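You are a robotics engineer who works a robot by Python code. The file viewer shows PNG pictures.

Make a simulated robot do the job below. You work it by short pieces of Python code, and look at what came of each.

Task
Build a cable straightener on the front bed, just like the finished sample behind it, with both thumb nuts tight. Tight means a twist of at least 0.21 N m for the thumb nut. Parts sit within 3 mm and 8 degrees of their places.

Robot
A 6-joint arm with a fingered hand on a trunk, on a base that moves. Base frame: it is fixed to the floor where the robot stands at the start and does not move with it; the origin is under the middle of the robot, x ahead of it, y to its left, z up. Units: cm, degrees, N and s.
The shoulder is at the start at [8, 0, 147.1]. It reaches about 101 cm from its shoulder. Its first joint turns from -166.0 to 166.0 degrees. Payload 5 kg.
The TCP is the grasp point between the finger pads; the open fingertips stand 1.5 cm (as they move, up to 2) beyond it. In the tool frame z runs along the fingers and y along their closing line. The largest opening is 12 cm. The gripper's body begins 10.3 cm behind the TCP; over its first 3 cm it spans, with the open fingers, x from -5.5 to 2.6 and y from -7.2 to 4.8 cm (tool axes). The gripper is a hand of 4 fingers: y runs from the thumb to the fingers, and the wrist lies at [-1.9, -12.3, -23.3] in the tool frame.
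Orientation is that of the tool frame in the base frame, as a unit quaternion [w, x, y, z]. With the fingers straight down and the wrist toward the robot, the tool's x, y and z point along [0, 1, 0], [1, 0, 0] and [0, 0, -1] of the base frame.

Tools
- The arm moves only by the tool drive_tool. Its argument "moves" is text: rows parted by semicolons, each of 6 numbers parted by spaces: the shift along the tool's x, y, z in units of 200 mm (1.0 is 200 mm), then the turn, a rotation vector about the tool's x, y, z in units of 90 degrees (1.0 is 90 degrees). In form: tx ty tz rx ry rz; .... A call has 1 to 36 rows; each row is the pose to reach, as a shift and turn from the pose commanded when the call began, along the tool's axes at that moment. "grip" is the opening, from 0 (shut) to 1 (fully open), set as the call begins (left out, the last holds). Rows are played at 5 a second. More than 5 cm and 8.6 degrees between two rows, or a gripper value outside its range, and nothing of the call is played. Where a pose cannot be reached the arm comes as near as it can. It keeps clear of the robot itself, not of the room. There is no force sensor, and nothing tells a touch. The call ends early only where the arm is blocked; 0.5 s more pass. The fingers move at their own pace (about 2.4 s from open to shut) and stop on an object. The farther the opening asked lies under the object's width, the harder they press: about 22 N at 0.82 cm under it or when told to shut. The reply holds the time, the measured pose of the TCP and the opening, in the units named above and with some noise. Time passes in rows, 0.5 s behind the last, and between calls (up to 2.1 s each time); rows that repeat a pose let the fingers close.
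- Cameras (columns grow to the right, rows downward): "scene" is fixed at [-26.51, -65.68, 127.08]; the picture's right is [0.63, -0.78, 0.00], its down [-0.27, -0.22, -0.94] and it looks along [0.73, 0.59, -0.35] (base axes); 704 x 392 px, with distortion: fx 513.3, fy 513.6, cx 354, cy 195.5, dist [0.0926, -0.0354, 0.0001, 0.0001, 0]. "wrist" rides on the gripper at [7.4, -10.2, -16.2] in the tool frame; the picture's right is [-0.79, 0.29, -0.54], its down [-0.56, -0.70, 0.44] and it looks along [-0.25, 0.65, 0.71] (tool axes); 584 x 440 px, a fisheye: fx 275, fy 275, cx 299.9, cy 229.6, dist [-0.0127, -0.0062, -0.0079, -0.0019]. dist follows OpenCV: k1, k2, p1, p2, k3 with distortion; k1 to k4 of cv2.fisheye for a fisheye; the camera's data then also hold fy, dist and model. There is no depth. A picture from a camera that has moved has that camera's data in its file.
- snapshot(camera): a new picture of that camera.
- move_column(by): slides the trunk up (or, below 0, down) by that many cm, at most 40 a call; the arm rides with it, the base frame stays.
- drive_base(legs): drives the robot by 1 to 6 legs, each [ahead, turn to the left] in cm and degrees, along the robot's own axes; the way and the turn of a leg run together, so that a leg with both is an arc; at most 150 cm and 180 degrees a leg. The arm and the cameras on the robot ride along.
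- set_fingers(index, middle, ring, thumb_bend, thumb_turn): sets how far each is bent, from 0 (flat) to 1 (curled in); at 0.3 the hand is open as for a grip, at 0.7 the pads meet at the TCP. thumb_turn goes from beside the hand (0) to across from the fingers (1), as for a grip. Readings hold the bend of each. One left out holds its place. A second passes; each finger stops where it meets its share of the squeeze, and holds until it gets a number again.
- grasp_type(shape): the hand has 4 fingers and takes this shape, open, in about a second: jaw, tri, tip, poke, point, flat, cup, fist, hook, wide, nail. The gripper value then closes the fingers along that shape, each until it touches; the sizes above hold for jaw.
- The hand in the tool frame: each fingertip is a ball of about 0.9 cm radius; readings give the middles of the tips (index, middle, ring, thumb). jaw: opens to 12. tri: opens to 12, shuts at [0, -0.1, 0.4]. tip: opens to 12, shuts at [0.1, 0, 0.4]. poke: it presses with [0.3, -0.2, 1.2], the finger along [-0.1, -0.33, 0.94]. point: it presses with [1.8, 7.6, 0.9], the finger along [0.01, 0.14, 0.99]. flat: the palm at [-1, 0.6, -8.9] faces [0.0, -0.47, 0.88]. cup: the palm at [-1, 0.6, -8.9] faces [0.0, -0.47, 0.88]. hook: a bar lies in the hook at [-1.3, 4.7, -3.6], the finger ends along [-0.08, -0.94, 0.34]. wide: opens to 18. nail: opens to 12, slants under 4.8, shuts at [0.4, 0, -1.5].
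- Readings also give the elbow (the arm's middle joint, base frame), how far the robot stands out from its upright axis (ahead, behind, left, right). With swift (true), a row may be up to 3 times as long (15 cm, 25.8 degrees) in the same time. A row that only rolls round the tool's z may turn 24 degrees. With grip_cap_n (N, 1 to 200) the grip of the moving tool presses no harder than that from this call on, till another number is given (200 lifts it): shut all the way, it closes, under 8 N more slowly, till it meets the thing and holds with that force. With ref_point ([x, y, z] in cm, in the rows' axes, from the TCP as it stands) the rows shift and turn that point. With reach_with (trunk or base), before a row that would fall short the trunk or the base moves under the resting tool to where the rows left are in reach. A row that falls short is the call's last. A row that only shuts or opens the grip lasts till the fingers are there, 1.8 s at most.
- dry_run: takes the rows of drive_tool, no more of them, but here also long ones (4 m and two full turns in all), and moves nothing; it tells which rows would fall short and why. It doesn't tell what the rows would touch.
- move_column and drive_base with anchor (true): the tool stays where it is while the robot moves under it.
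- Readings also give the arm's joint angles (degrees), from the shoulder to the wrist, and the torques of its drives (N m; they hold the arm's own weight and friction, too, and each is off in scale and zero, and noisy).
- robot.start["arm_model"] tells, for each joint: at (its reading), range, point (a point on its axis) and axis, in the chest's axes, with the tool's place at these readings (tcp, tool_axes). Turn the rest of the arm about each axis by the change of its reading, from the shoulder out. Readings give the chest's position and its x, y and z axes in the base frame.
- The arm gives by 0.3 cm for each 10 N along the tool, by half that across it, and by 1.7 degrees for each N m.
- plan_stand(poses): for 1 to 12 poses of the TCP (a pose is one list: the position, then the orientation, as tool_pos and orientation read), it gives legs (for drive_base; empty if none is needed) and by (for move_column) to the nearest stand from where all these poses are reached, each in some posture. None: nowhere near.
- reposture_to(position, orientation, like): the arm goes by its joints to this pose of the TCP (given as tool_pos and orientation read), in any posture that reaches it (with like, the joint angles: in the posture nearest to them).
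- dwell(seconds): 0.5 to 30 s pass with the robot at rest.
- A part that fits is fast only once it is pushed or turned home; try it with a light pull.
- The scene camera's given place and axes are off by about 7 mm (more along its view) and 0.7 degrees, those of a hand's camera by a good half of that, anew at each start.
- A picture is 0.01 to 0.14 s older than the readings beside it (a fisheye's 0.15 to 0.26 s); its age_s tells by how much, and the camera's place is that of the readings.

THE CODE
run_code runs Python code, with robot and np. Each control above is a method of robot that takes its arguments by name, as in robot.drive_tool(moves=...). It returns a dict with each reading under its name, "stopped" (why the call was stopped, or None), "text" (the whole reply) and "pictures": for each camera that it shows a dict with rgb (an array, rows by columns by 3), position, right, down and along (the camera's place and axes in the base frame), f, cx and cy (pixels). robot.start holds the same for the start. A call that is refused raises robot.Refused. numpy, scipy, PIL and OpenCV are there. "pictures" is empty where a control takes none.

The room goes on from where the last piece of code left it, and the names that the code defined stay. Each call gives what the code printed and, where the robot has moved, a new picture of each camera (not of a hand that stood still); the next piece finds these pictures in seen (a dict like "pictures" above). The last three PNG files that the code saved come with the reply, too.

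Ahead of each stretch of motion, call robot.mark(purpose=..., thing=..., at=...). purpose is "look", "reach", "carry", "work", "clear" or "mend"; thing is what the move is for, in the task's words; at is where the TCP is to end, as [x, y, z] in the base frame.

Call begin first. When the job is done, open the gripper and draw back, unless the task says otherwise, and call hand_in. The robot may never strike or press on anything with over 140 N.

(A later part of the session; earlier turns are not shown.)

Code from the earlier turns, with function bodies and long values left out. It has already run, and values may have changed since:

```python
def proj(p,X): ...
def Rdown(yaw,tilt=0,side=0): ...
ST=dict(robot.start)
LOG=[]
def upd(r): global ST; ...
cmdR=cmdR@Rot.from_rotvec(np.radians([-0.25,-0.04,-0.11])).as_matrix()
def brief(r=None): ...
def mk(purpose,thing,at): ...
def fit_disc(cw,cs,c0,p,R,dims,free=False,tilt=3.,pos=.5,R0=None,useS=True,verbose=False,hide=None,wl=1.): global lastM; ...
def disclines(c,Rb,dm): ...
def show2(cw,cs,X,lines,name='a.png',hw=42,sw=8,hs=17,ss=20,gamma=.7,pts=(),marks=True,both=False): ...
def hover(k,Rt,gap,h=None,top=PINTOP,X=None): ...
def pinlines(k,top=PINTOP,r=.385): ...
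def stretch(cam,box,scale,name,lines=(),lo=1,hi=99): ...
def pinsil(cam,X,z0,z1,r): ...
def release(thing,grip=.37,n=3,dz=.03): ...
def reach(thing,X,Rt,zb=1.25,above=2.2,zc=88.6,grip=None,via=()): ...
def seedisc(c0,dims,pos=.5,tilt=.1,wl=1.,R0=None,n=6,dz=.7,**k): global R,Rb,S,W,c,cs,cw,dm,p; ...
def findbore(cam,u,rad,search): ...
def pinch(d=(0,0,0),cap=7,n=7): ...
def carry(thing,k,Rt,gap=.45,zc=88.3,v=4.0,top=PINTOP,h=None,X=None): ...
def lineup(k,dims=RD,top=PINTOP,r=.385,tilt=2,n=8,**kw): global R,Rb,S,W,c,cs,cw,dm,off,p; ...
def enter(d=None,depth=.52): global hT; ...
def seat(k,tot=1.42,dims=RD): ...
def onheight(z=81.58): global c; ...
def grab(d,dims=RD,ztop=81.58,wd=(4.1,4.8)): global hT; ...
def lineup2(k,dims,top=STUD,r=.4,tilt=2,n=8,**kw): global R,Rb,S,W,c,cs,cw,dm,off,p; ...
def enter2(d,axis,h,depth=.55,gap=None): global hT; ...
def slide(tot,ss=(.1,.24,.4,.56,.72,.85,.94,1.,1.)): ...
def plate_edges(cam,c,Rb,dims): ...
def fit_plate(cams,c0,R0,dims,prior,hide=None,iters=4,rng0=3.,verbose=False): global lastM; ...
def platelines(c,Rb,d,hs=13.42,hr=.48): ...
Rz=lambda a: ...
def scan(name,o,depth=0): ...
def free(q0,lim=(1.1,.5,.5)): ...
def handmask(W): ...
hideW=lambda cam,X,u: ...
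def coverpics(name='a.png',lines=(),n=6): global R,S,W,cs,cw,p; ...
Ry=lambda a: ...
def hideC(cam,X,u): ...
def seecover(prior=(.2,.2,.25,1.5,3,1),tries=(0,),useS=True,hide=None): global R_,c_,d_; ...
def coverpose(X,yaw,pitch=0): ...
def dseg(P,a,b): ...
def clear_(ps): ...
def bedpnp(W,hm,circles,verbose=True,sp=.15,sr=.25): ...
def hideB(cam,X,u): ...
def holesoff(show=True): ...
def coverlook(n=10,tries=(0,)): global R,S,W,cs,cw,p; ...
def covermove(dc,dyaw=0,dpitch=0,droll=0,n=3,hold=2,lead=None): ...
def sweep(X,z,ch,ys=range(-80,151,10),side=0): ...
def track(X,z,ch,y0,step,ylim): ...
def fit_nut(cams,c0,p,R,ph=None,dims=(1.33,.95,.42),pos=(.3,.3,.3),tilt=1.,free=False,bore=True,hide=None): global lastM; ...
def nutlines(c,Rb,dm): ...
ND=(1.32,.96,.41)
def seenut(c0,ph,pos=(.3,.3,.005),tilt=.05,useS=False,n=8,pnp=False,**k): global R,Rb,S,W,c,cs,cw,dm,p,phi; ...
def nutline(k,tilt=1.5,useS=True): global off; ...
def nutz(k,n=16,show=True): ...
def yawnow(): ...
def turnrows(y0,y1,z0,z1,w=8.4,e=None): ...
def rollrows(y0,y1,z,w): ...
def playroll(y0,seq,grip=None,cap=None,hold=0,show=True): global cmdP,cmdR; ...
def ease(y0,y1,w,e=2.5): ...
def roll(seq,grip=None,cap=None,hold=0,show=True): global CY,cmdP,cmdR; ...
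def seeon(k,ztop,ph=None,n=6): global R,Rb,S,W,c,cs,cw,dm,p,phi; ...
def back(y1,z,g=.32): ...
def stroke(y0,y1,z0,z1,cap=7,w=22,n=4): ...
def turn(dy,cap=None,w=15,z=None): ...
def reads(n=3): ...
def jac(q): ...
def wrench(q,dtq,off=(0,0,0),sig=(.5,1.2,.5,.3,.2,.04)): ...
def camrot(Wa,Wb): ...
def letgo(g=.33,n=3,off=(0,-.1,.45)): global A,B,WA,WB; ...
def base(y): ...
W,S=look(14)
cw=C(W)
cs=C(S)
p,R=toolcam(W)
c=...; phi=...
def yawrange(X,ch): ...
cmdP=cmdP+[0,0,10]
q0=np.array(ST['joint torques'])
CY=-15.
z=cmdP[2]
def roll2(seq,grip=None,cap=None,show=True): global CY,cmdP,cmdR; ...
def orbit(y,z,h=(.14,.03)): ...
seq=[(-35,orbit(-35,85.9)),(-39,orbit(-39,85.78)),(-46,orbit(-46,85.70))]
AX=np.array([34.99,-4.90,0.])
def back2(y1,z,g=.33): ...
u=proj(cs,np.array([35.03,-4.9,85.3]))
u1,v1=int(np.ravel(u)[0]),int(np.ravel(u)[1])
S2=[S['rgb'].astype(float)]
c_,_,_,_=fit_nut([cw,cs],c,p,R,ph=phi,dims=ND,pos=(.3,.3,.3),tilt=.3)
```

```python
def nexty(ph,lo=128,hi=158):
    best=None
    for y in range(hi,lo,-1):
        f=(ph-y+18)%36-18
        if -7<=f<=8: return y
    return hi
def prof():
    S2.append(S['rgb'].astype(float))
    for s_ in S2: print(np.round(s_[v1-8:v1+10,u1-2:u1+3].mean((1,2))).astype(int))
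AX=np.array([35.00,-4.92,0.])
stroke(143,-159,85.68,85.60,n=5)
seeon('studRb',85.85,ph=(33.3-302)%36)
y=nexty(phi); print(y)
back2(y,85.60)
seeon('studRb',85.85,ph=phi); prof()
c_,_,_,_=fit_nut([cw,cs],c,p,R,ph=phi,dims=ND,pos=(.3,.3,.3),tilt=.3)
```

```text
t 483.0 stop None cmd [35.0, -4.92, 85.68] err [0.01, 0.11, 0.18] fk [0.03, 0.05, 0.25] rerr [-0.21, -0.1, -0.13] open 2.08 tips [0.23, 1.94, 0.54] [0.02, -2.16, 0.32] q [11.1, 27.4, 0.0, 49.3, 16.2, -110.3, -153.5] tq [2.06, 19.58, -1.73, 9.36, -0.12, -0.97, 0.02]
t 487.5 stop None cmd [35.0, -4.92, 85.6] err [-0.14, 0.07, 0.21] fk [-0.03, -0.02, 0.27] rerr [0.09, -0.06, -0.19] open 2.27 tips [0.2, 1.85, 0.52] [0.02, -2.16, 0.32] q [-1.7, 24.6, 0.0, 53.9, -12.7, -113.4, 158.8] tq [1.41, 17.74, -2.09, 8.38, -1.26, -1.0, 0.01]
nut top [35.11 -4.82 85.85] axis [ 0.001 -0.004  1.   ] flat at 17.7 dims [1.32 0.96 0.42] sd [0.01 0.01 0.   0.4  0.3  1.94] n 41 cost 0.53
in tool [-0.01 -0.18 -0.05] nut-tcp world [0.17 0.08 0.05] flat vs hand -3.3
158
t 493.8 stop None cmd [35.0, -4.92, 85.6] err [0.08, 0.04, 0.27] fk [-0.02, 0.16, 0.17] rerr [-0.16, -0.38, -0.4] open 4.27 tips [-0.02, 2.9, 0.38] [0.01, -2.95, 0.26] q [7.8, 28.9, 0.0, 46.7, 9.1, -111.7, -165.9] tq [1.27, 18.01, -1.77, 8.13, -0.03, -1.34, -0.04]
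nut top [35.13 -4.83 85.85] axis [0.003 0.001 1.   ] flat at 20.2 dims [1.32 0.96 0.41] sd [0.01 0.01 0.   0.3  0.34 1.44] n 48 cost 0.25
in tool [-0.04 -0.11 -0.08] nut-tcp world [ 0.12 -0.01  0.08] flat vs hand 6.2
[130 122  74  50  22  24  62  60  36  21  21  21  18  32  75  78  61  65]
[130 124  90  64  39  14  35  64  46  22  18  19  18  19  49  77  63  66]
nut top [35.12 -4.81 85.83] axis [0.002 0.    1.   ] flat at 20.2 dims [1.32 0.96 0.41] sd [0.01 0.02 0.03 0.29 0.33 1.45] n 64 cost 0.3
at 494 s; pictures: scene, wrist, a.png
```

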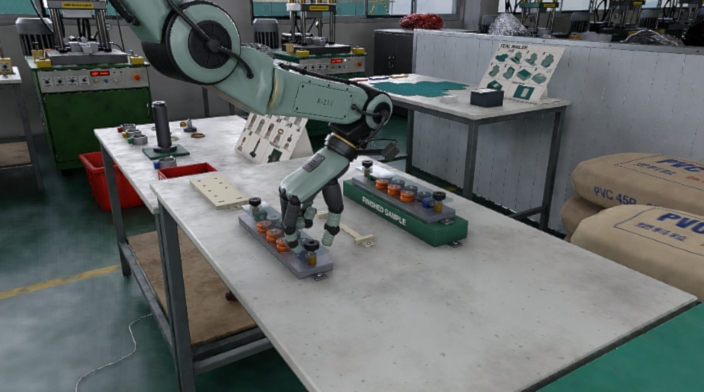

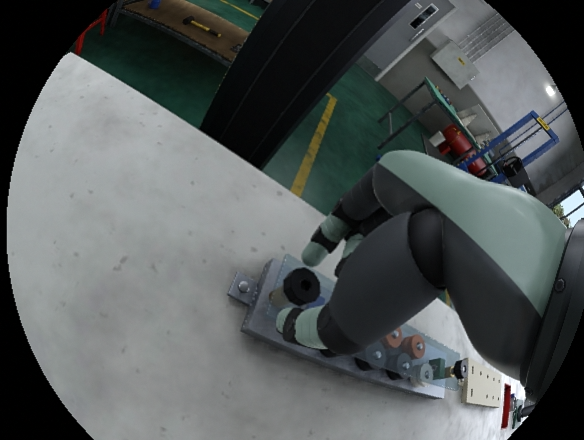

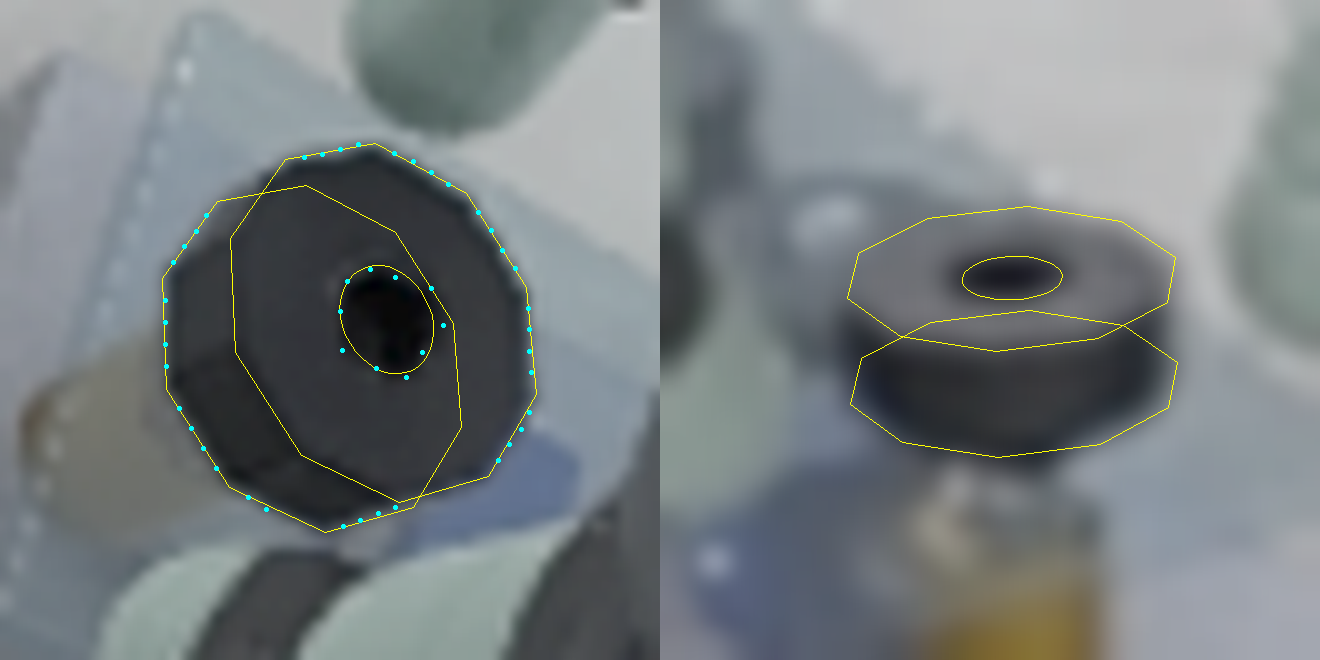

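```python
AX=np.array([35.05,-4.90,0.])
ph=20.2
for z0,z1,zt in ((85.62,85.54,85.72),(85.54,85.47,85.61)):
    y0=CY
    stroke(y0,-159,z0,z1,n=5)
    seeon('studRb',zt,ph=(ph-(y0+159))%36)
    assert abs(ST['fingertips'][3][0])<.35 and abs((R.T@(c-p))[0])<.35
    y=nexty(phi); print(y)
    back2(y,z1)
    seeon('studRb',zt,ph=phi); prof(); ph=phi
    c_,_,_,_=fit_nut([cw,cs],c,p,R,ph=phi,dims=ND,pos=(.3,.3,.3),tilt=.3,bore=False)
```

```text
t 496.5 stop None cmd [35.05, -4.9, 85.62] err [-0.03, 0.02, 0.28] fk [-0.01, 0.22, 0.26] rerr [-0.22, -0.29, -0.08] open 2.35 tips [0.1, 1.96, 0.47] [-0.04, -2.15, 0.29] q [7.7, 28.9, 0.0, 46.9, 9.1, -111.8, -165.7] tq [0.95, 18.77, -1.65, 8.18, -0.05, -1.26, -0.04]
t 501.2 stop None cmd [35.05, -4.9, 85.54] err [-0.11, -0.02, 0.32] fk [-0.07, 0.22, 0.25] rerr [-0.09, 0.06, -0.35] open 2.34 tips [0.1, 1.96, 0.47] [-0.04, -2.15, 0.29] q [-2.0, 24.8, 0.0, 53.6, -12.9, -113.3, 159.0] tq [1.34, 17.11, -1.75, 8.61, -0.68, -1.31, -0.04]
nut top [35.05 -4.75 85.72] axis [ 0.001 -0.002  1.   ] flat at 28.1 dims [1.33 0.96 0.42] sd [0.01 0.01 0.01 0.32 0.3  1.72] n 39 cost 0.47
in tool [-0.01 -0.06  0.05] nut-tcp world [ 0.05  0.04 -0.05] flat vs hand 7.1
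143
t 507.3 stop None cmd [35.05, -4.9, 85.54] err [0.04, 0.02, 0.3] fk [0.06, 0.01, 0.28] rerr [-0.46, -0.36, -0.08] open 3.95 tips [0.0, 2.88, 0.39] [0.0, -2.99, 0.24] q [11.2, 28.1, 0.0, 48.0, 16.3, -110.0, -154.0] tq [1.25, 18.44, -2.15, 7.93, 0.26, -1.25, 0.01]
nut top [35.11 -4.97 85.72] axis [ 0. -0.  1.] flat at 26.8 dims [1.32 0.96 0.43] sd [0.01 0.01 0.   0.29 0.29 1.46] n 50 cost 0.28
in tool [ 0.04 -0.06  0.05] nut-tcp world [ 0.02 -0.07 -0.05] flat vs hand -8.2
[130 122  74  50  22  24  62  60  36  21  21  21  18  32  75  78  61  65]
[130 124  90  64  39  14  35  64  46  22  18  19  18  19  49  77  63  66]
[130 124  98  70  57  26  20  53  68  35  19  19  19  18  32  72  59  60]
nut top [35.11 -4.98 85.73] axis [-0.001  0.     1.   ] flat at 27.0 dims [1.32 0.96 0.41] sd [0.01 0.03 0.03 0.29 0.3  1.45] n 56 cost 0.24
t 509.3 stop None cmd [35.05, -4.9, 85.54] err [-0.01, 0.05, 0.14] fk [-0.02, 0.1, 0.26] rerr [-0.41, -0.2, -0.08] open 2.29 tips [0.02, 2.0, 0.51] [0.02, -2.17, 0.3] q [11.1, 28.0, 0.0, 48.1, 16.3, -110.0, -153.7] tq [1.28, 20.38, -1.93, 9.1, 0.01, -0.78, -0.1]
t 513.9 stop None cmd [35.05, -4.9, 85.47] err [0.01, 0.04, 0.31] fk [-0.01, 0.04, 0.22] rerr [-0.03, 0.16, 0.06] open 2.34 tips [0.02, 2.0, 0.51] [0.11, -2.1, 0.34] q [-1.8, 25.0, 0.0, 53.1, -12.7, -112.9, 159.1] tq [1.06, 18.86, -1.75, 8.75, -0.37, -0.77, -0.07]
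nut top [35.07 -4.79 85.61] axis [ 0.002 -0.001  1.   ] flat at 27.4 dims [1.33 0.96 0.41] sd [0.01 0.01 0.01 0.31 0.32 2.03] n 39 cost 0.53
in tool [-0.06 -0.05  0.06] nut-tcp world [ 0.02  0.08 -0.06] flat vs hand 6.4
142
t 520.0 stop None cmd [35.05, -4.9, 85.47] err [0.04, 0.11, 0.29] fk [-0.06, 0.16, 0.28] rerr [-0.52, -0.76, -0.31] open 4.23 tips [0.07, 2.9, 0.42] [0.08, -3.03, 0.3] q [11.4, 27.7, 0.0, 48.5, 17.0, -109.9, -153.3] tq [1.32, 17.81, -1.99, 8.86, 0.18, -1.29, 0.03]
nut top [35.03 -4.89 85.61] axis [0. 0. 1.] flat at 26.0 dims [1.32 0.96 0.42] sd [0.01 0.01 0.   0.29 0.29 1.39] n 50 cost 0.23
in tool [ 0.1  -0.07  0.08] nut-tcp world [-0.01 -0.12 -0.08] flat vs hand -8.0
[130 122  74  50  22  24  62  60  36  21  21  21  18  32  75  78  61  65]
[130 124  90  64  39  14  35  64  46  22  18  19  18  19  49  77  63  66]
[130 124  98  70  57  26  20  53  68  35  19  19  19  18  32  72  59  60]
[131 125 104  82  64  39  20  46  73  57  27  20  21  20  21  39  59  65]
nut top [35.04 -4.93 85.65] axis [-0.  0.  1.] flat at 26.2 dims [1.32 0.96 0.41] sd [0.01 0.03 0.04 0.29 0.29 1.36] n 56 cost 0.27
at 520 s; pictures: scene, wrist, a.png
```

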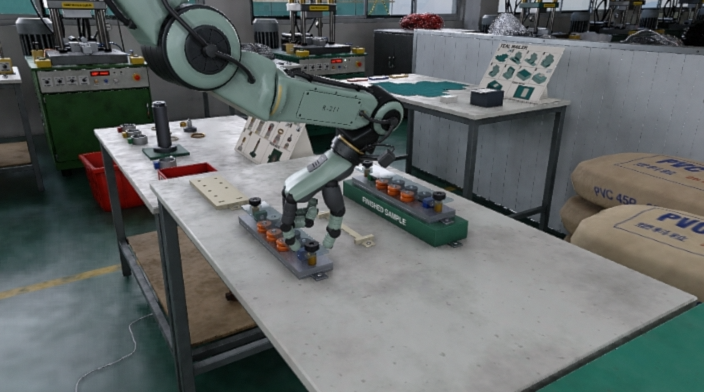

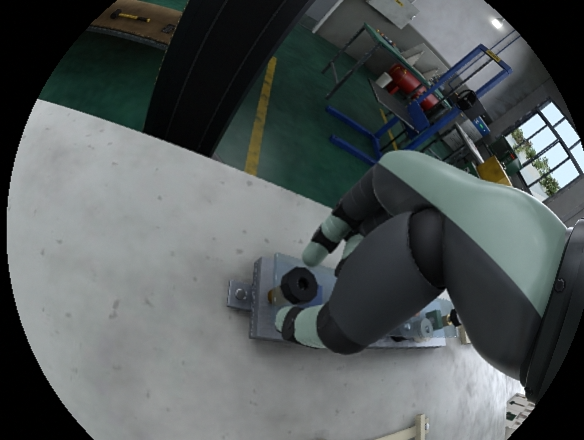

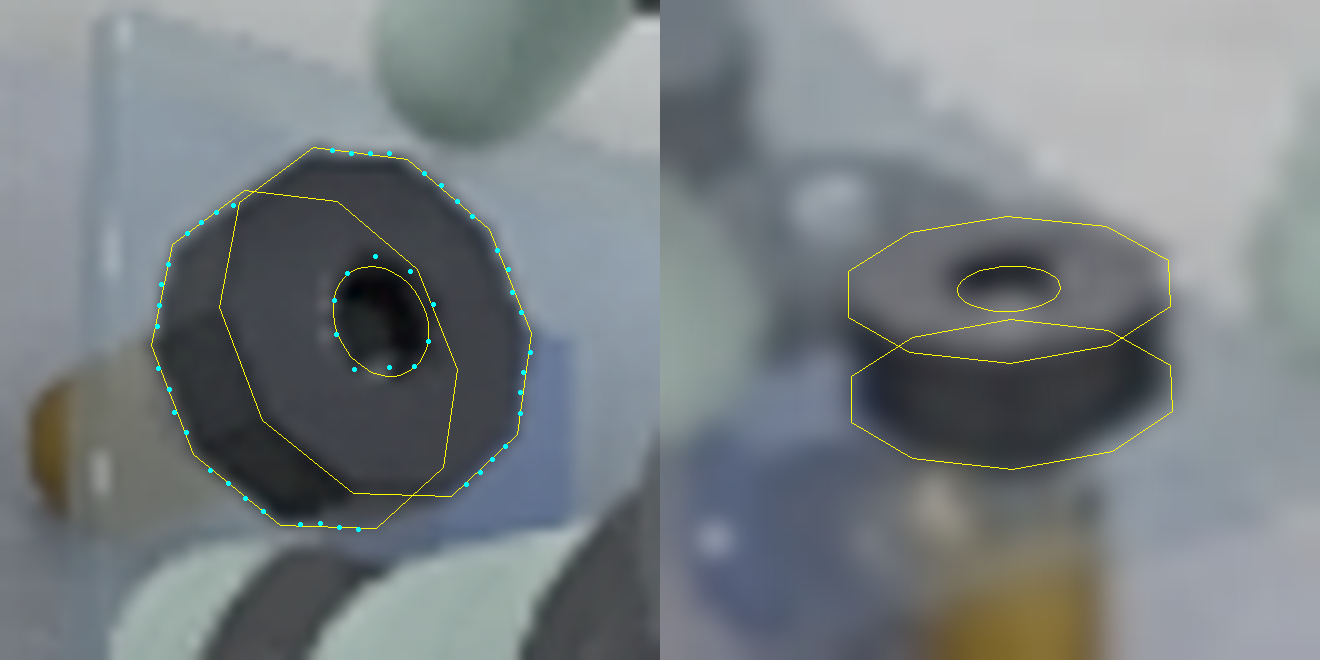

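```python
stroke(142,-58,85.47,85.43,n=5)
seeon('studRb',85.57,ph=(26-200)%36); ph=phi
if abs(ST['fingertips'][3][0])<.2 and abs((R.T@(c-p))[0])<.25:
    turn(101,w=20,z=85.43)
    seeon('studRb',85.54,ph=(ph-101)%36)
```

```text
t 522.5 stop None cmd [35.05, -4.9, 85.47] err [-0.01, 0.07, 0.25] fk [-0.04, 0.11, 0.25] rerr [-0.57, -0.4, -0.21] open 2.55 tips [0.1, 1.83, 0.52] [0.02, -2.09, 0.27] q [11.4, 27.7, 0.0, 48.5, 16.9, -109.8, -153.1] tq [1.27, 19.26, -1.68, 8.28, 0.15, -1.21, -0.03]
t 525.9 stop None cmd [35.05, -4.9, 85.43] err [0.01, -0.05, 0.21] fk [-0.04, 0.05, 0.26] rerr [0.02, 0.36, -0.16] open 2.47 tips [0.1, 1.83, 0.52] [0.02, -2.09, 0.27] q [-7.7, -4.7, 0.0, 92.5, -34.6, -73.3, 71.2] tq [0.56, 7.95, -1.99, 9.97, -1.1, 0.39, -0.03]
nut top [34.99 -4.75 85.57] axis [0.002 0.001 1.   ] flat at 10.3 dims [1.31 0.96 0.4 ] sd [0.01 0.01 0.01 0.31 0.33 1.91] n 40 cost 0.44
in tool [ 0.02 -0.15  0.07] nut-tcp world [-0.06  0.13 -0.07] flat vs hand -3.7
t 527.7 stop None cmd [35.05, -4.9, 85.43] err [-0.01, -0.01, 0.19] fk [-0.03, 0.04, 0.26] rerr [0.06, 0.09, -0.19] open 2.42 tips [0.1, 1.83, 0.52] [0.02, -2.09, 0.27] q [-1.8, 24.8, 0.0, 53.5, -12.7, -113.0, 159.0] tq [1.81, 17.88, -2.04, 8.24, -0.87, -0.96, 0.05]
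nut top [35.12 -4.8  85.54] axis [ 0.003 -0.003  1.   ] flat at 12.9 dims [1.32 0.96 0.34] sd [0.01 0.01 0.   0.35 0.37 2.04] n 38 cost 0.77
in tool [-0.02 -0.1   0.08] nut-tcp world [ 0.09  0.06 -0.08] flat vs hand -8.1
at 528 s; pictures: scene, wrist, a.png
```

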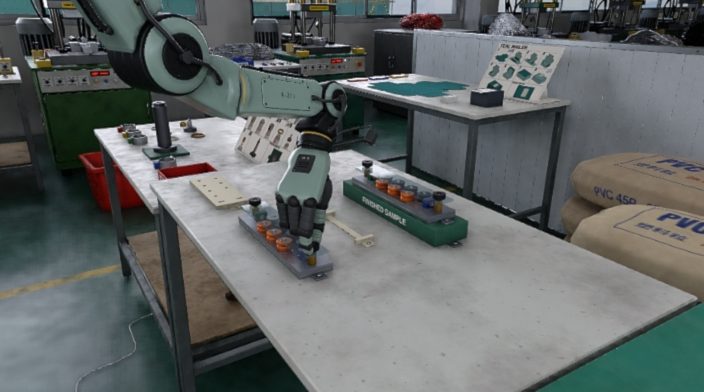

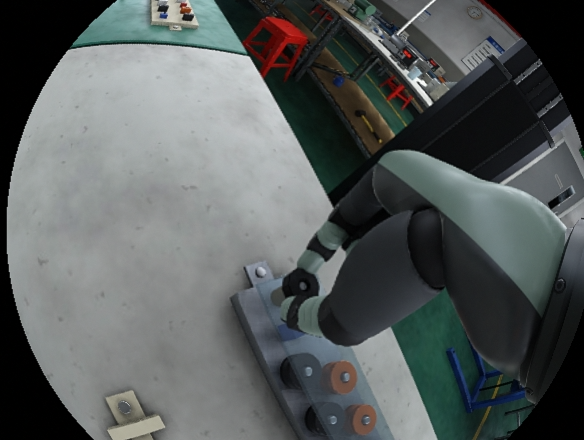

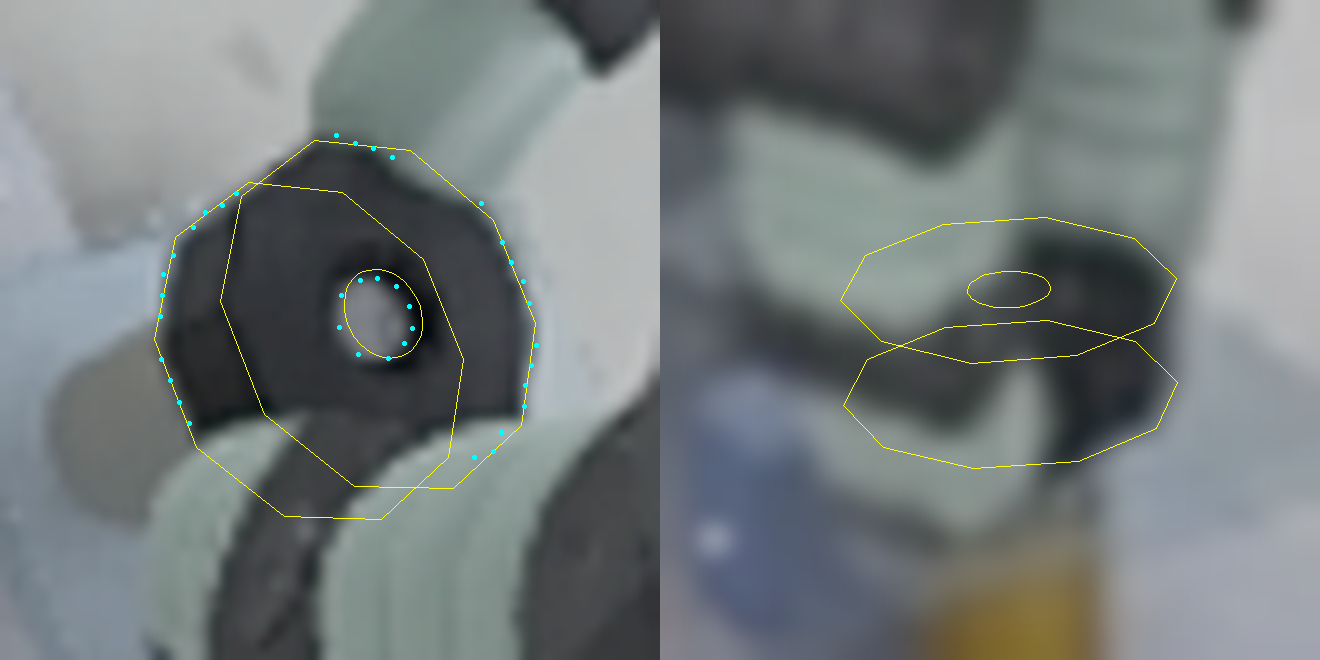

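```python
back2(157,85.43)
seeon('studRb',85.54,ph=12.9); prof(); ph=phi
roll([(157,85.43)]*5,grip=0,cap=7)
seeon('studRb',85.54,ph=ph); ph=phi
for dy in (70,35,25):
    turn(dy,w=16)
    ph=(ph-dy)%36
    seeon('studRb',85.51,ph=(ph+4)%36)
    lag=(phi-ph+18)%36-18; print('lag',lag); ph=phi
    if abs(ST['fingertips'][3][0])>.15 or abs(lag)>6 or abs((R.T@(c-p))[0])>.2: break
```

```text
t 533.9 stop None cmd [35.05, -4.9, 85.43] err [-0.03, 0.1, 0.24] fk [-0.02, 0.08, 0.23] rerr [-0.13, -0.64, -0.16] open 3.79 tips [-0.01, 2.82, 0.48] [-0.07, -2.97, 0.36] q [8.1, 29.0, 0.0, 46.3, 9.8, -111.2, -165.3] tq [0.64, 19.81, -2.21, 7.7, -0.07, -1.22, 0.05]
nut top [35.09 -4.89 85.54] axis [ 0.001 -0.002  1.   ] flat at 16.8 dims [1.33 0.97 0.42] sd [0.01 0.01 0.01 0.33 0.3  1.46] n 50 cost 0.31
in tool [ 0.05 -0.1   0.08] nut-tcp world [ 0.07 -0.08 -0.08] flat vs hand 3.8
[130 122  74  50  22  24  62  60  36  21  21  21  18  32  75  78  61  65]
[130 124  90  64  39  14  35  64  46  22  18  19  18  19  49  77  63  66]
[130 124  98  70  57  26  20  53  68  35  19  19  19  18  32  72  59  60]
[131 125 104  82  64  39  20  46  73  57  27  20  21  20  21  39  59  65]
[128 122 103  88  74  66  33  54  75  60  32  21  20  20  19  27  51  65]
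t 536.4 stop None cmd [35.05, -4.9, 85.43] err [0.02, 0.01, 0.19] fk [0.03, 0.02, 0.19] rerr [-0.16, -0.38, 0.0] open 2.78 tips [0.11, 2.05, 0.37] [0.02, -2.04, 0.33] q [8.1, 29.1, 0.0, 46.1, 9.7, -111.1, -165.1] tq [0.65, 17.55, -1.75, 7.28, 0.19, -1.91, -0.01]
nut top [35.13 -4.88 85.54] axis [-0.    -0.002  1.   ] flat at 15.0 dims [1.34 0.96 0.38] sd [0.01 0.01 0.   0.33 0.3  1.81] n 39 cost 0.67
in tool [-0.02 -0.04  0.05] nut-tcp world [ 0.04  0.   -0.05] flat vs hand 2.0
t 538.0 stop None cmd [35.05, -4.9, 85.43] err [0.0, -0.01, 0.29] fk [-0.07, -0.05, 0.16] rerr [-0.11, 0.35, -0.48] open 2.75 tips [0.11, 2.05, 0.37] [-0.01, -2.05, 0.31] q [21.2, 14.2, 0.0, 69.4, 34.9, -96.3, -108.8] tq [-0.1, 13.67, -1.67, 9.64, 1.93, -0.91, 0.05]
nut top [35.1  -4.9  85.51] axis [-0.002 -0.001  1.   ] flat at 20.8 dims [1.33 0.95 0.32] sd [0.01 0.01 0.   0.3  0.31 1.99] n 38 cost 0.81
in tool [-0.08 -0.01  0.08] nut-tcp world [ 0.08 -0.01 -0.08] flat vs hand 5.8
lag 3.831093001861479
t 539.2 stop None cmd [35.05, -4.9, 85.43] err [-0.05, 0.01, 0.28] fk [-0.02, -0.03, 0.2] rerr [-0.28, 0.58, -0.3] open 2.67 tips [0.11, 2.05, 0.37] [-0.15, -1.96, 0.36] q [23.3, 3.1, 0.0, 83.8, 36.7, -79.4, -80.2] tq [0.54, 11.09, -2.2, 10.52, 1.86, 0.13, 0.07]
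nut top [35.13 -4.91 85.51] axis [-0.003 -0.001  1.   ] flat at 24.7 dims [1.33 0.96 0.33] sd [0.01 0.01 0.   0.3  0.38 1.82] n 37 cost 0.62
in tool [-0.1   0.04  0.12] nut-tcp world [ 0.11 -0.03 -0.12] flat vs hand 8.7
lag 2.885458463573247
t 540.1 stop None cmd [35.05, -4.9, 85.43] err [-0.09, 0.09, 0.25] fk [-0.07, 0.02, 0.19] rerr [-0.02, 0.41, -0.58] open 2.55 tips [0.11, 2.05, 0.37] [-0.21, -2.13, 0.31] q [20.6, -4.2, 0.0, 91.9, 30.1, -64.8, -55.7] tq [-0.08, 9.53, -2.23, 11.22, 1.2, 1.16, 0.06]
nut top [35.03 -4.93 85.51] axis [-0.002  0.001  1.   ] flat at 4.0 dims [1.32 0.95 0.32] sd [0.01 0.01 0.   0.3  0.33 1.95] n 35 cost 0.75
in tool [-0.08 -0.03  0.09] nut-tcp world [ 0.01 -0.08 -0.09] flat vs hand 13.0
lag 4.2758195838354
at 540 s; pictures: scene, wrist, a.png
```

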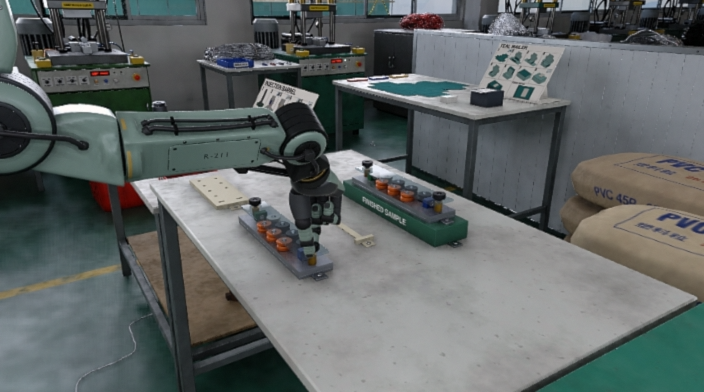

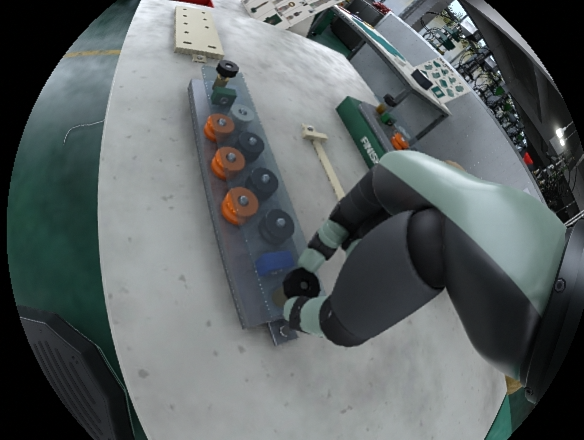

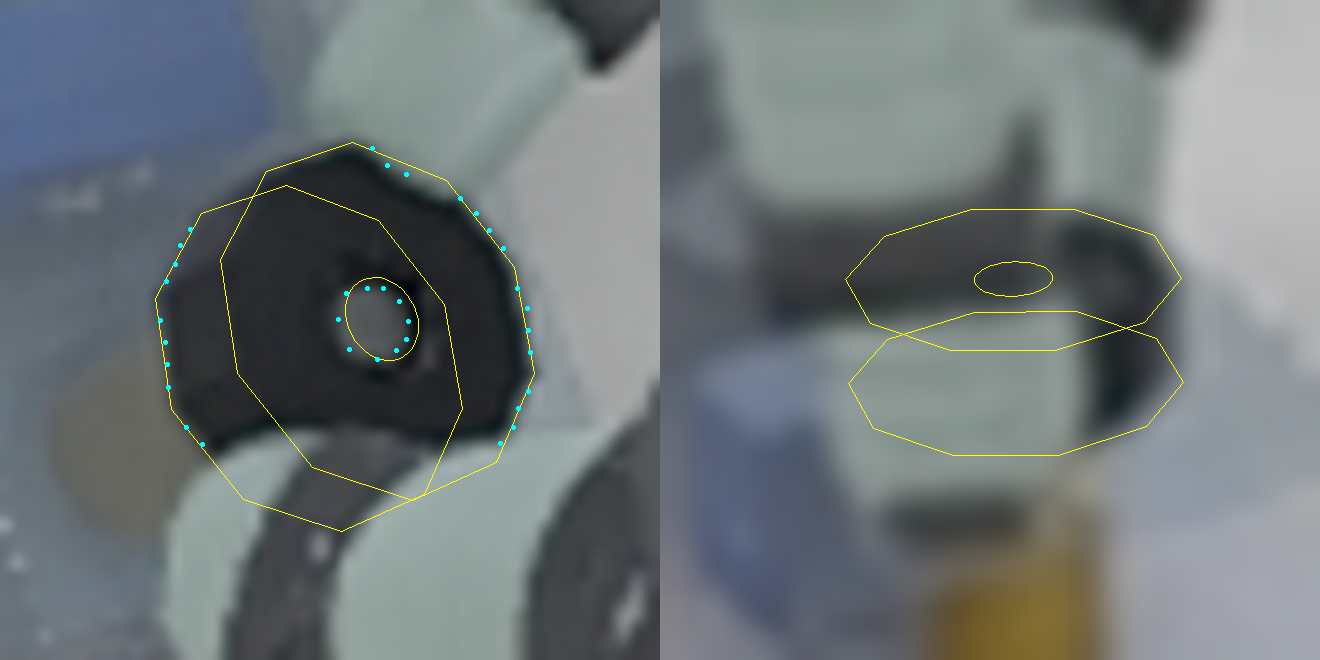

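```python
mk('work','thumb nut',np.r_[AX[:2],85.43])
roll([(27,85.43),(27,85.43),(19,85.43),(10,85.43)],grip=.31)
BR=np.array(ST['joint torques']); 
seeon('studRb',85.5,ph=4.0); ph=phi
roll([(10,85.43)]*3,grip=0,cap=16)
seeon('studRb',85.5,ph=ph); ph=phi
roll([(5,85.43),(-2,85.43),(-6,85.43)],grip=0)
seeon('studRb',85.5,ph=(ph-10)%36); print('nut turned',round((ph-phi+9)%36-9,1)); ph=phi
```

```text
t 542.3 stop None cmd [35.05, -4.9, 85.43] err [0.1, 0.08, 0.26] fk [0.05, 0.07, 0.24] rerr [0.12, 0.5, 0.34] open 4.06 tips [0.1, 2.82, 0.4] [-0.1, -2.91, 0.38] q [15.9, -8.0, 0.0, 95.8, 19.0, -55.5, -32.2] tq [0.4, 6.88, -1.45, 11.3, 0.46, 1.08, -0.06]
nut top [34.98 -4.79 85.5 ] axis [-0.001  0.001  1.   ] flat at 2.7 dims [1.32 0.96 0.4 ] sd [0.01 0.01 0.   0.3  0.3  1.54] n 47 cost 0.38
in tool [ 0.03 -0.12  0.14] nut-tcp world [-0.12  0.01 -0.14] flat vs hand -7.3
t 544.4 stop None cmd [35.05, -4.9, 85.43] err [0.08, 0.04, 0.23] fk [0.05, -0.0, 0.17] rerr [0.13, 0.34, 0.1] open 2.19 tips [0.06, 1.8, 0.48] [0.07, -2.09, 0.39] q [15.9, -8.0, 0.0, 95.7, 19.0, -55.4, -32.4] tq [1.14, 7.01, -1.6, 11.12, 0.7, 1.03, -0.11]
nut top [34.97 -4.89 85.5 ] axis [-0.001  0.002  1.   ] flat at 7.0 dims [1.31 0.96 0.36] sd [0.01 0.01 0.01 0.32 0.31 1.85] n 37 cost 0.55
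in tool [-0.01 -0.13  0.1 ] nut-tcp world [-0.13 -0.03 -0.1 ] flat vs hand -3.0
t 545.5 stop None cmd [35.05, -4.9, 85.43] err [0.06, 0.14, 0.24] fk [0.09, 0.08, 0.21] rerr [-0.06, 0.41, -0.09] open 2.13 tips [0.2, 1.8, 0.59] [-0.39, -2.01, 0.36] q [10.3, -10.1, 0.0, 97.6, 4.2, -50.6, -6.2] tq [2.81, 6.14, -1.83, 10.58, -0.57, 1.02, -0.11]
nut top [35.03 -4.96 85.5 ] axis [-0.001  0.001  1.   ] flat at 3.8 dims [1.32 0.96 0.39] sd [0.01 0.01 0.   0.3  0.31 2.01] n 38 cost 0.51
in tool [-0.17 -0.09  0.12] nut-tcp world [-0.11 -0.15 -0.12] flat vs hand 9.8
nut turned 3.2
at 545 s; pictures: scene, wrist, a.png
```

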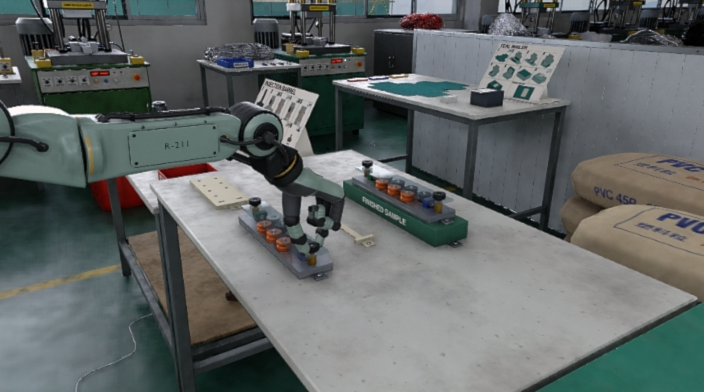

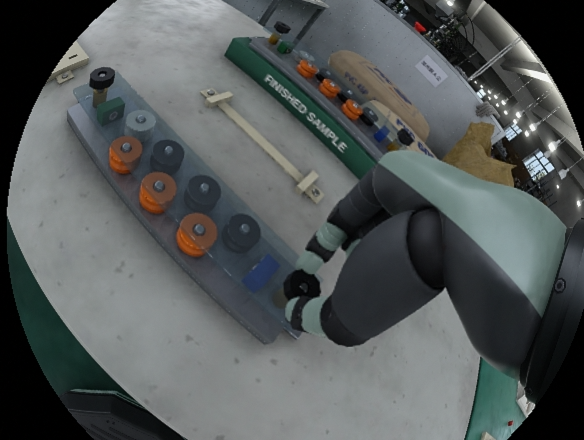

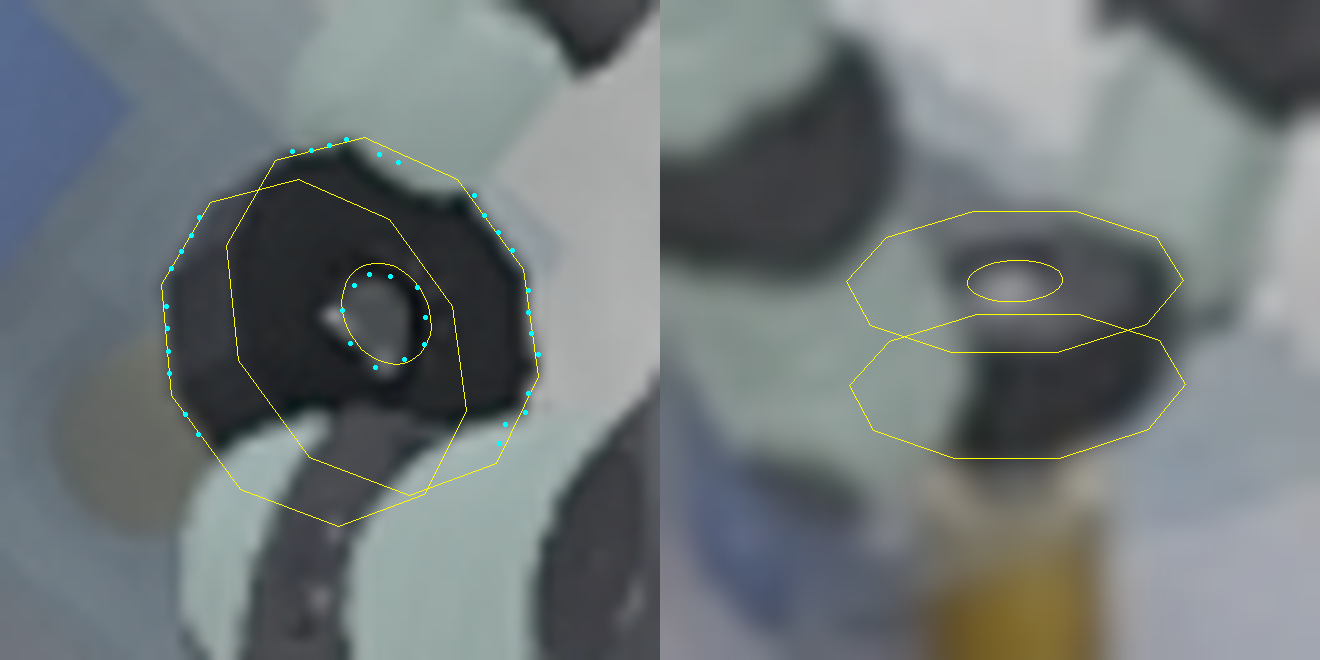

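```python
def baseR(y): return np.array([1.0,6.6,-1.9,11.3,np.interp(y,[-58,-33,-15,10],[-1.1,-.85,-.14,.58]),np.interp(y,[-58,-33,-15,10],[.39,1.0,1.4,1.1]),-.04])
wrench(np.array(ST['joint angles']),np.array(ST['joint torques'])-baseR(CY),off=(-.17,-.09,.45))
for i in range(2):
    roll([(CY-5,85.43),(CY-10,85.43)],grip=0)
    x,_=wrench(np.array(ST['joint angles']),np.array(ST['joint torques'])-baseR(CY),off=(-.15,-.05,.45))
    seeon('studRb',85.5,ph=(ph-4)%36); print('nut turned',round((ph-phi+9)%36-9,1)); ph=phi
    if abs(x[0])>8 or x[5]>.33: break
```

```text
on the nut, tool axes: F [-3.5 -0.9  1. ] M [0.01 0.02 0.12] sd [0.89 1.53 1.77 0.15 0.15 0.11]
t 546.3 stop None cmd [35.05, -4.9, 85.43] err [0.05, 0.01, 0.28] fk [0.05, 0.01, 0.18] rerr [0.07, 0.48, -0.4] open 2.09 tips [0.2, 1.8, 0.59] [-0.22, -2.02, 0.27] q [6.5, -10.4, 0.0, 97.9, -6.2, -51.1, 11.2] tq [2.12, 5.68, -2.28, 10.73, -0.85, 1.24, 0.0]
on the nut, tool axes: F [-2.4  0.6  1.4] M [-0.02 -0.01  0.2 ] sd [0.91 1.55 1.78 0.15 0.15 0.11]
nut top [34.95 -4.96 85.5 ] axis [-0.001  0.002  1.   ] flat at 31.1 dims [1.32 0.95 0.36] sd [0.01 0.01 0.   0.34 0.3  2.05] n 38 cost 0.77
in tool [-0.12 -0.13  0.11] nut-tcp world [-0.16 -0.08 -0.11] flat vs hand 11.1
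nut turned 8.6
t 547.2 stop None cmd [35.05, -4.9, 85.43] err [0.05, -0.02, 0.27] fk [0.14, -0.01, 0.18] rerr [0.23, 0.28, -0.27] open 2.11 tips [0.2, 1.8, 0.59] [-0.22, -2.02, 0.27] q [2.2, -9.9, 0.0, 97.5, -16.7, -54.2, 29.0] tq [1.42, 5.34, -2.11, 10.48, -0.52, 1.0, 0.11]
on the nut, tool axes: F [-0.1  0.5  2.2] M [-0.01  0.02  0.2 ] sd [0.9  1.53 1.75 0.15 0.15 0.11]
nut top [34.97 -4.89 85.5 ] axis [0.    0.003 1.   ] flat at 22.9 dims [1.33 0.96 0.33] sd [0.02 0.01 0.   0.38 0.3  2.49] n 34 cost 0.92
in tool [-0.08 -0.14  0.11] nut-tcp world [-0.17 -0.01 -0.11] flat vs hand 12.9
nut turned 8.3
at 547 s; pictures: scene, wrist, a.png
```

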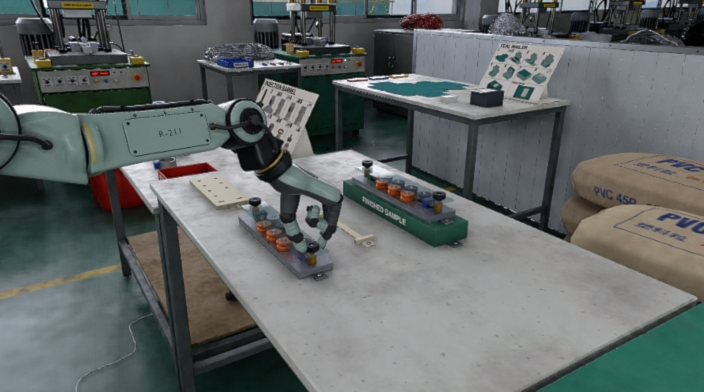

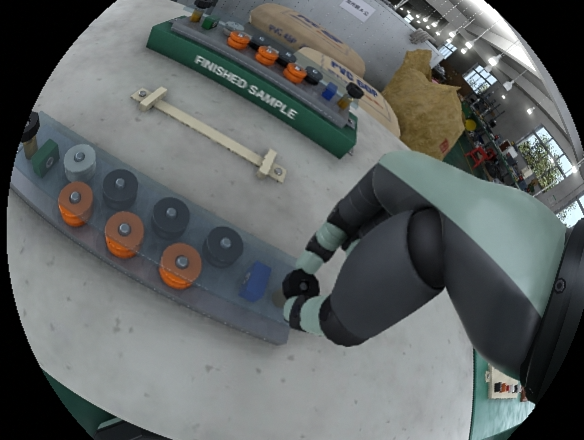

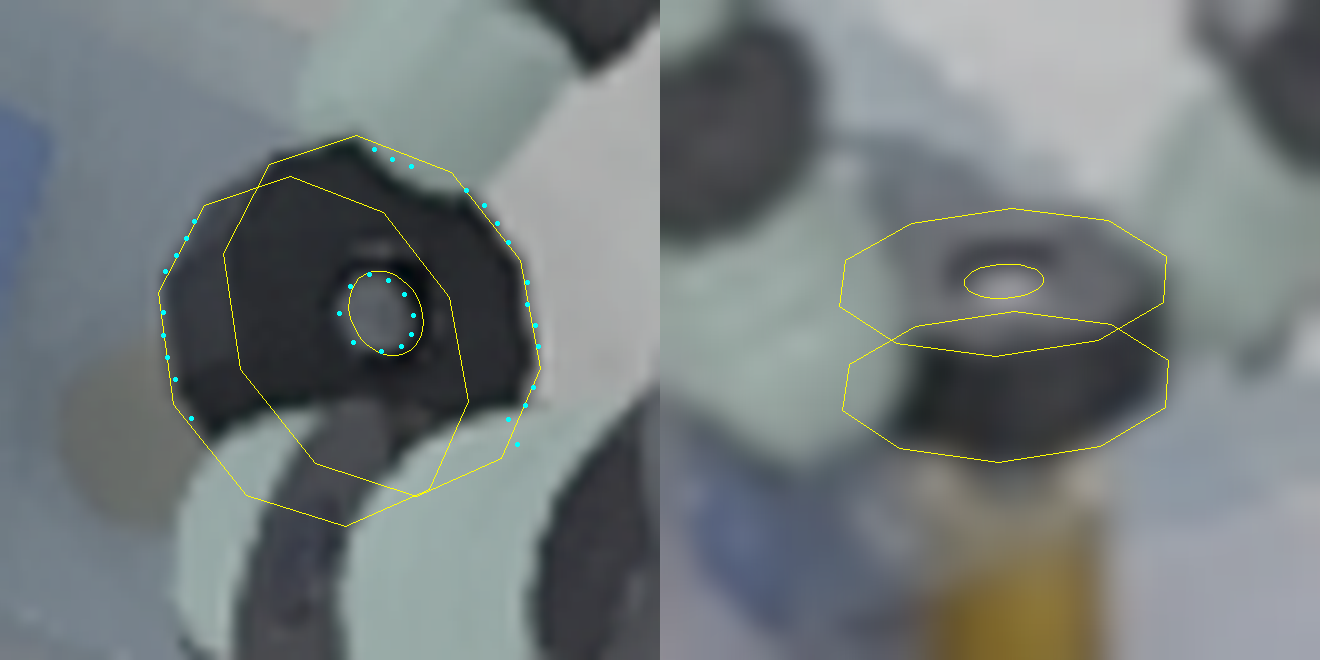

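```python
for i in range(3):
    roll([(CY-6,85.43),(CY-12,85.43)],grip=0)
    x,_=wrench(np.array(ST['joint angles']),np.array(ST['joint torques'])-baseR(CY),off=(-.1,-.05,.45))
    seeon('studRb',85.5,ph=(ph-6)%36); d=(ph-phi+9)%36-9; print('nut turned',round(d,1)); ph=phi
    if abs(x[0])>6 or x[5]>.33 or d<4: break
```

```text
t 548.2 stop None cmd [35.05, -4.9, 85.43] err [-0.05, 0.0, 0.25] fk [0.05, -0.1, 0.18] rerr [0.0, 0.26, -0.46] open 2.12 tips [0.16, 1.81, 0.54] [-0.13, -1.95, 0.27] q [-2.1, -8.8, 0.0, 96.4, -25.9, -59.9, 46.9] tq [1.1, 6.29, -1.74, 10.57, -0.86, 0.9, 0.14]
on the nut, tool axes: F [0.7 1.2 2.6] M [-0.01 -0.    0.2 ] sd [0.91 1.46 1.71 0.15 0.15 0.1 ]
nut top [34.96 -4.86 85.5 ] axis [0.001 0.003 1.   ] flat at 9.2 dims [1.32 0.95 0.31] sd [0.01 0.01 0.   0.34 0.31 1.91] n 38 cost 0.78
in tool [-0.01 -0.15  0.1 ] nut-tcp world [-0.12  0.08 -0.1 ] flat vs hand 11.2
nut turned 13.7
t 548.9 stop None cmd [35.05, -4.9, 85.43] err [-0.02, 0.04, 0.25] fk [0.12, -0.07, 0.2] rerr [0.07, 0.15, -0.6] open 2.12 tips [0.16, 1.81, 0.54] [-0.21, -2.15, 0.31] q [-5.8, -6.4, 0.0, 94.2, -32.0, -67.9, 62.1] tq [1.0, 7.5, -1.57, 9.98, -1.2, 0.44, 0.11]
on the nut, tool axes: F [0.7 1.5 3.3] M [-0.02 -0.06  0.21] sd [0.93 1.34 1.63 0.15 0.15 0.1 ]
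nut top [34.97 -4.83 85.5 ] axis [0.002 0.003 1.   ] flat at 35.6 dims [1.32 0.95 0.31] sd [0.02 0.01 0.   0.36 0.32 2.39] n 35 cost 0.99
in tool [-0.05 -0.16  0.11] nut-tcp world [-0.14  0.09 -0.11] flat vs hand 13.6
nut turned 9.6
t 549.6 stop None cmd [35.05, -4.9, 85.43] err [0.13, 0.04, 0.32] fk [0.06, -0.03, 0.17] rerr [0.36, 0.44, -0.49] open 2.03 tips [0.08, 1.91, 0.5] [-0.1, -2.17, 0.31] q [-8.3, -3.6, 0.0, 91.4, -35.1, -75.9, 74.8] tq [1.23, 8.93, -1.88, 10.04, -1.04, 0.57, 0.24]
on the nut, tool axes: F [2.3 2.1 4.2] M [-0.01 -0.06  0.29] sd [0.94 1.22 1.55 0.14 0.15 0.1 ]
nut top [35.02 -4.8  85.5 ] axis [0.002 0.002 1.   ] flat at 27.1 dims [1.32 0.96 0.34] sd [0.01 0.01 0.   0.33 0.32 2.41] n 34 cost 0.89
in tool [-0.05 -0.13  0.12] nut-tcp world [-0.1   0.09 -0.12] flat vs hand 17.1
nut turned 8.5
at 550 s; pictures: scene, wrist, a.png
```

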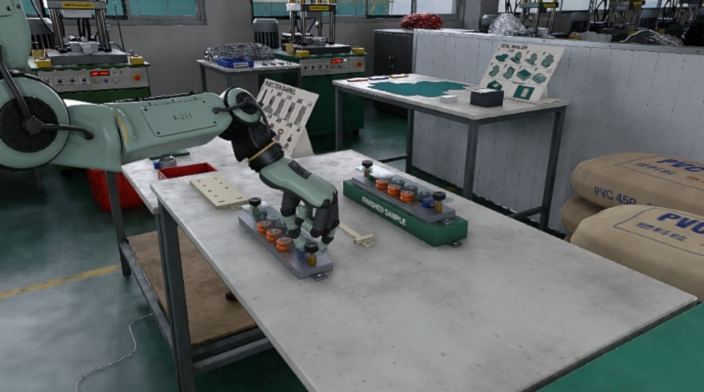

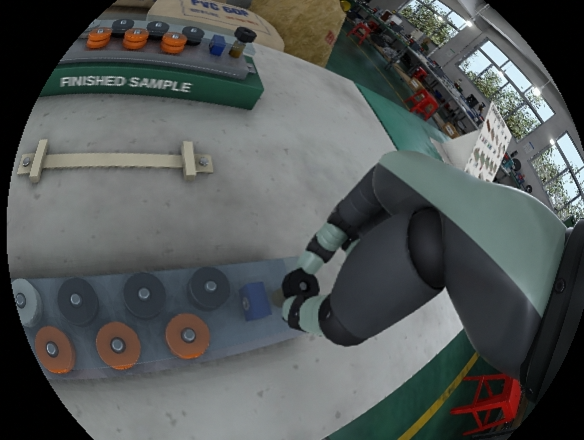

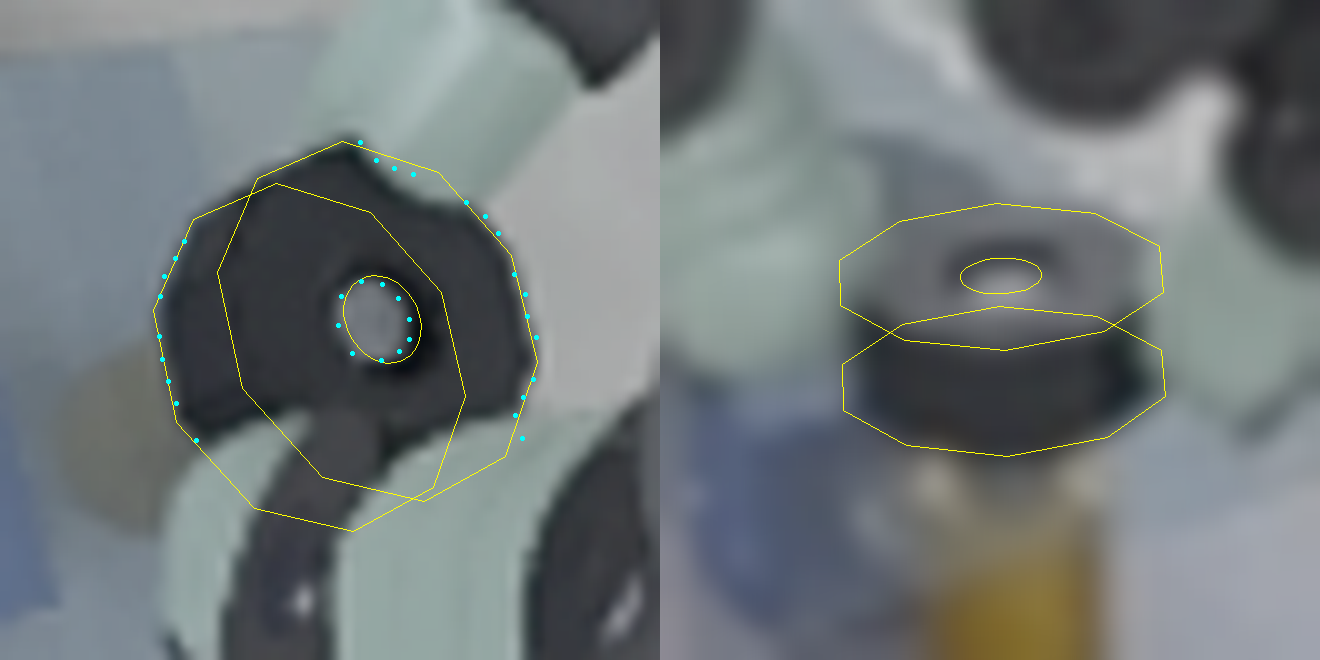

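```python
def baseR(y): return np.array([1.0,np.interp(y,[-100,-58,-33,10],[12.5,7.9,6.,6.6]),-1.9,np.interp(y,[-100,-58,-33,10],[9.3,10.,10.8,11.3]),np.interp(y,[-100,-58,-33,-15,10],[-1.2,-1.1,-.85,-.14,.58]),np.interp(y,[-100,-58,-33,-15,10],[-.5,.39,1.0,1.4,1.1]),-.04])
for i in range(2):
    roll([(CY-5,85.43),(CY-10,85.43)],grip=0)
    x,_=wrench(np.array(ST['joint angles']),np.array(ST['joint torques'])-baseR(CY),off=(-.05,-.05,.45))
    seeon('studRb',85.5,ph=(ph-5)%36); d=(ph-phi+9)%36-9; print('nut turned',round(d,1)); ph=phi
    if abs(x[0])>6 or x[5]>.34 or d<4: break
```

```text
t 550.4 stop None cmd [35.05, -4.9, 85.43] err [0.1, 0.01, 0.31] fk [0.14, -0.08, 0.25] rerr [-0.05, 0.34, -0.64] open 2.03 tips [0.08, 1.91, 0.5] [-0.1, -2.17, 0.31] q [-9.8, -0.9, 0.0, 88.5, -36.8, -82.2, 84.3] tq [1.59, 9.1, -2.09, 9.21, -1.41, -0.26, 0.15]
on the nut, tool axes: F [-0.6  1.   0.7] M [-0.02 -0.01  0.27] sd [0.95 1.12 1.51 0.14 0.15 0.1 ]
nut top [35.04 -4.87 85.5 ] axis [0.002 0.002 1.   ] flat at 19.5 dims [1.32 0.96 0.33] sd [0.01 0.01 0.   0.33 0.32 2.26] n 32 cost 0.74
in tool [-0.1  -0.11  0.15] nut-tcp world [-0.12  0.07 -0.15] flat vs hand -16.5
nut turned 7.6
t 551.3 stop None cmd [35.05, -4.9, 85.43] err [0.04, -0.01, 0.31] fk [-0.01, -0.11, 0.2] rerr [0.35, -0.09, -0.72] open 2.02 tips [0.08, 1.91, 0.5] [-0.1, -2.17, 0.31] q [-10.4, 2.3, 0.0, 85.0, -36.7, -88.9, 92.5] tq [1.59, 11.15, -1.88, 9.72, -1.45, -0.26, 0.21]
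on the nut, tool axes: F [ 0.2  0.9 -0.4] M [-0.01 -0.    0.28] sd [0.94 1.04 1.45 0.14 0.15 0.1 ]
nut top [35.02 -4.83 85.5 ] axis [0.002 0.002 1.   ] flat at 9.4 dims [1.32 0.96 0.33] sd [0.01 0.01 0.   0.32 0.32 2.43] n 34 cost 0.76
in tool [-0.03 -0.14  0.14] nut-tcp world [-0.05  0.13 -0.13] flat vs hand -16.6
nut turned 10.2
at 551 s; pictures: scene, wrist, a.png
```

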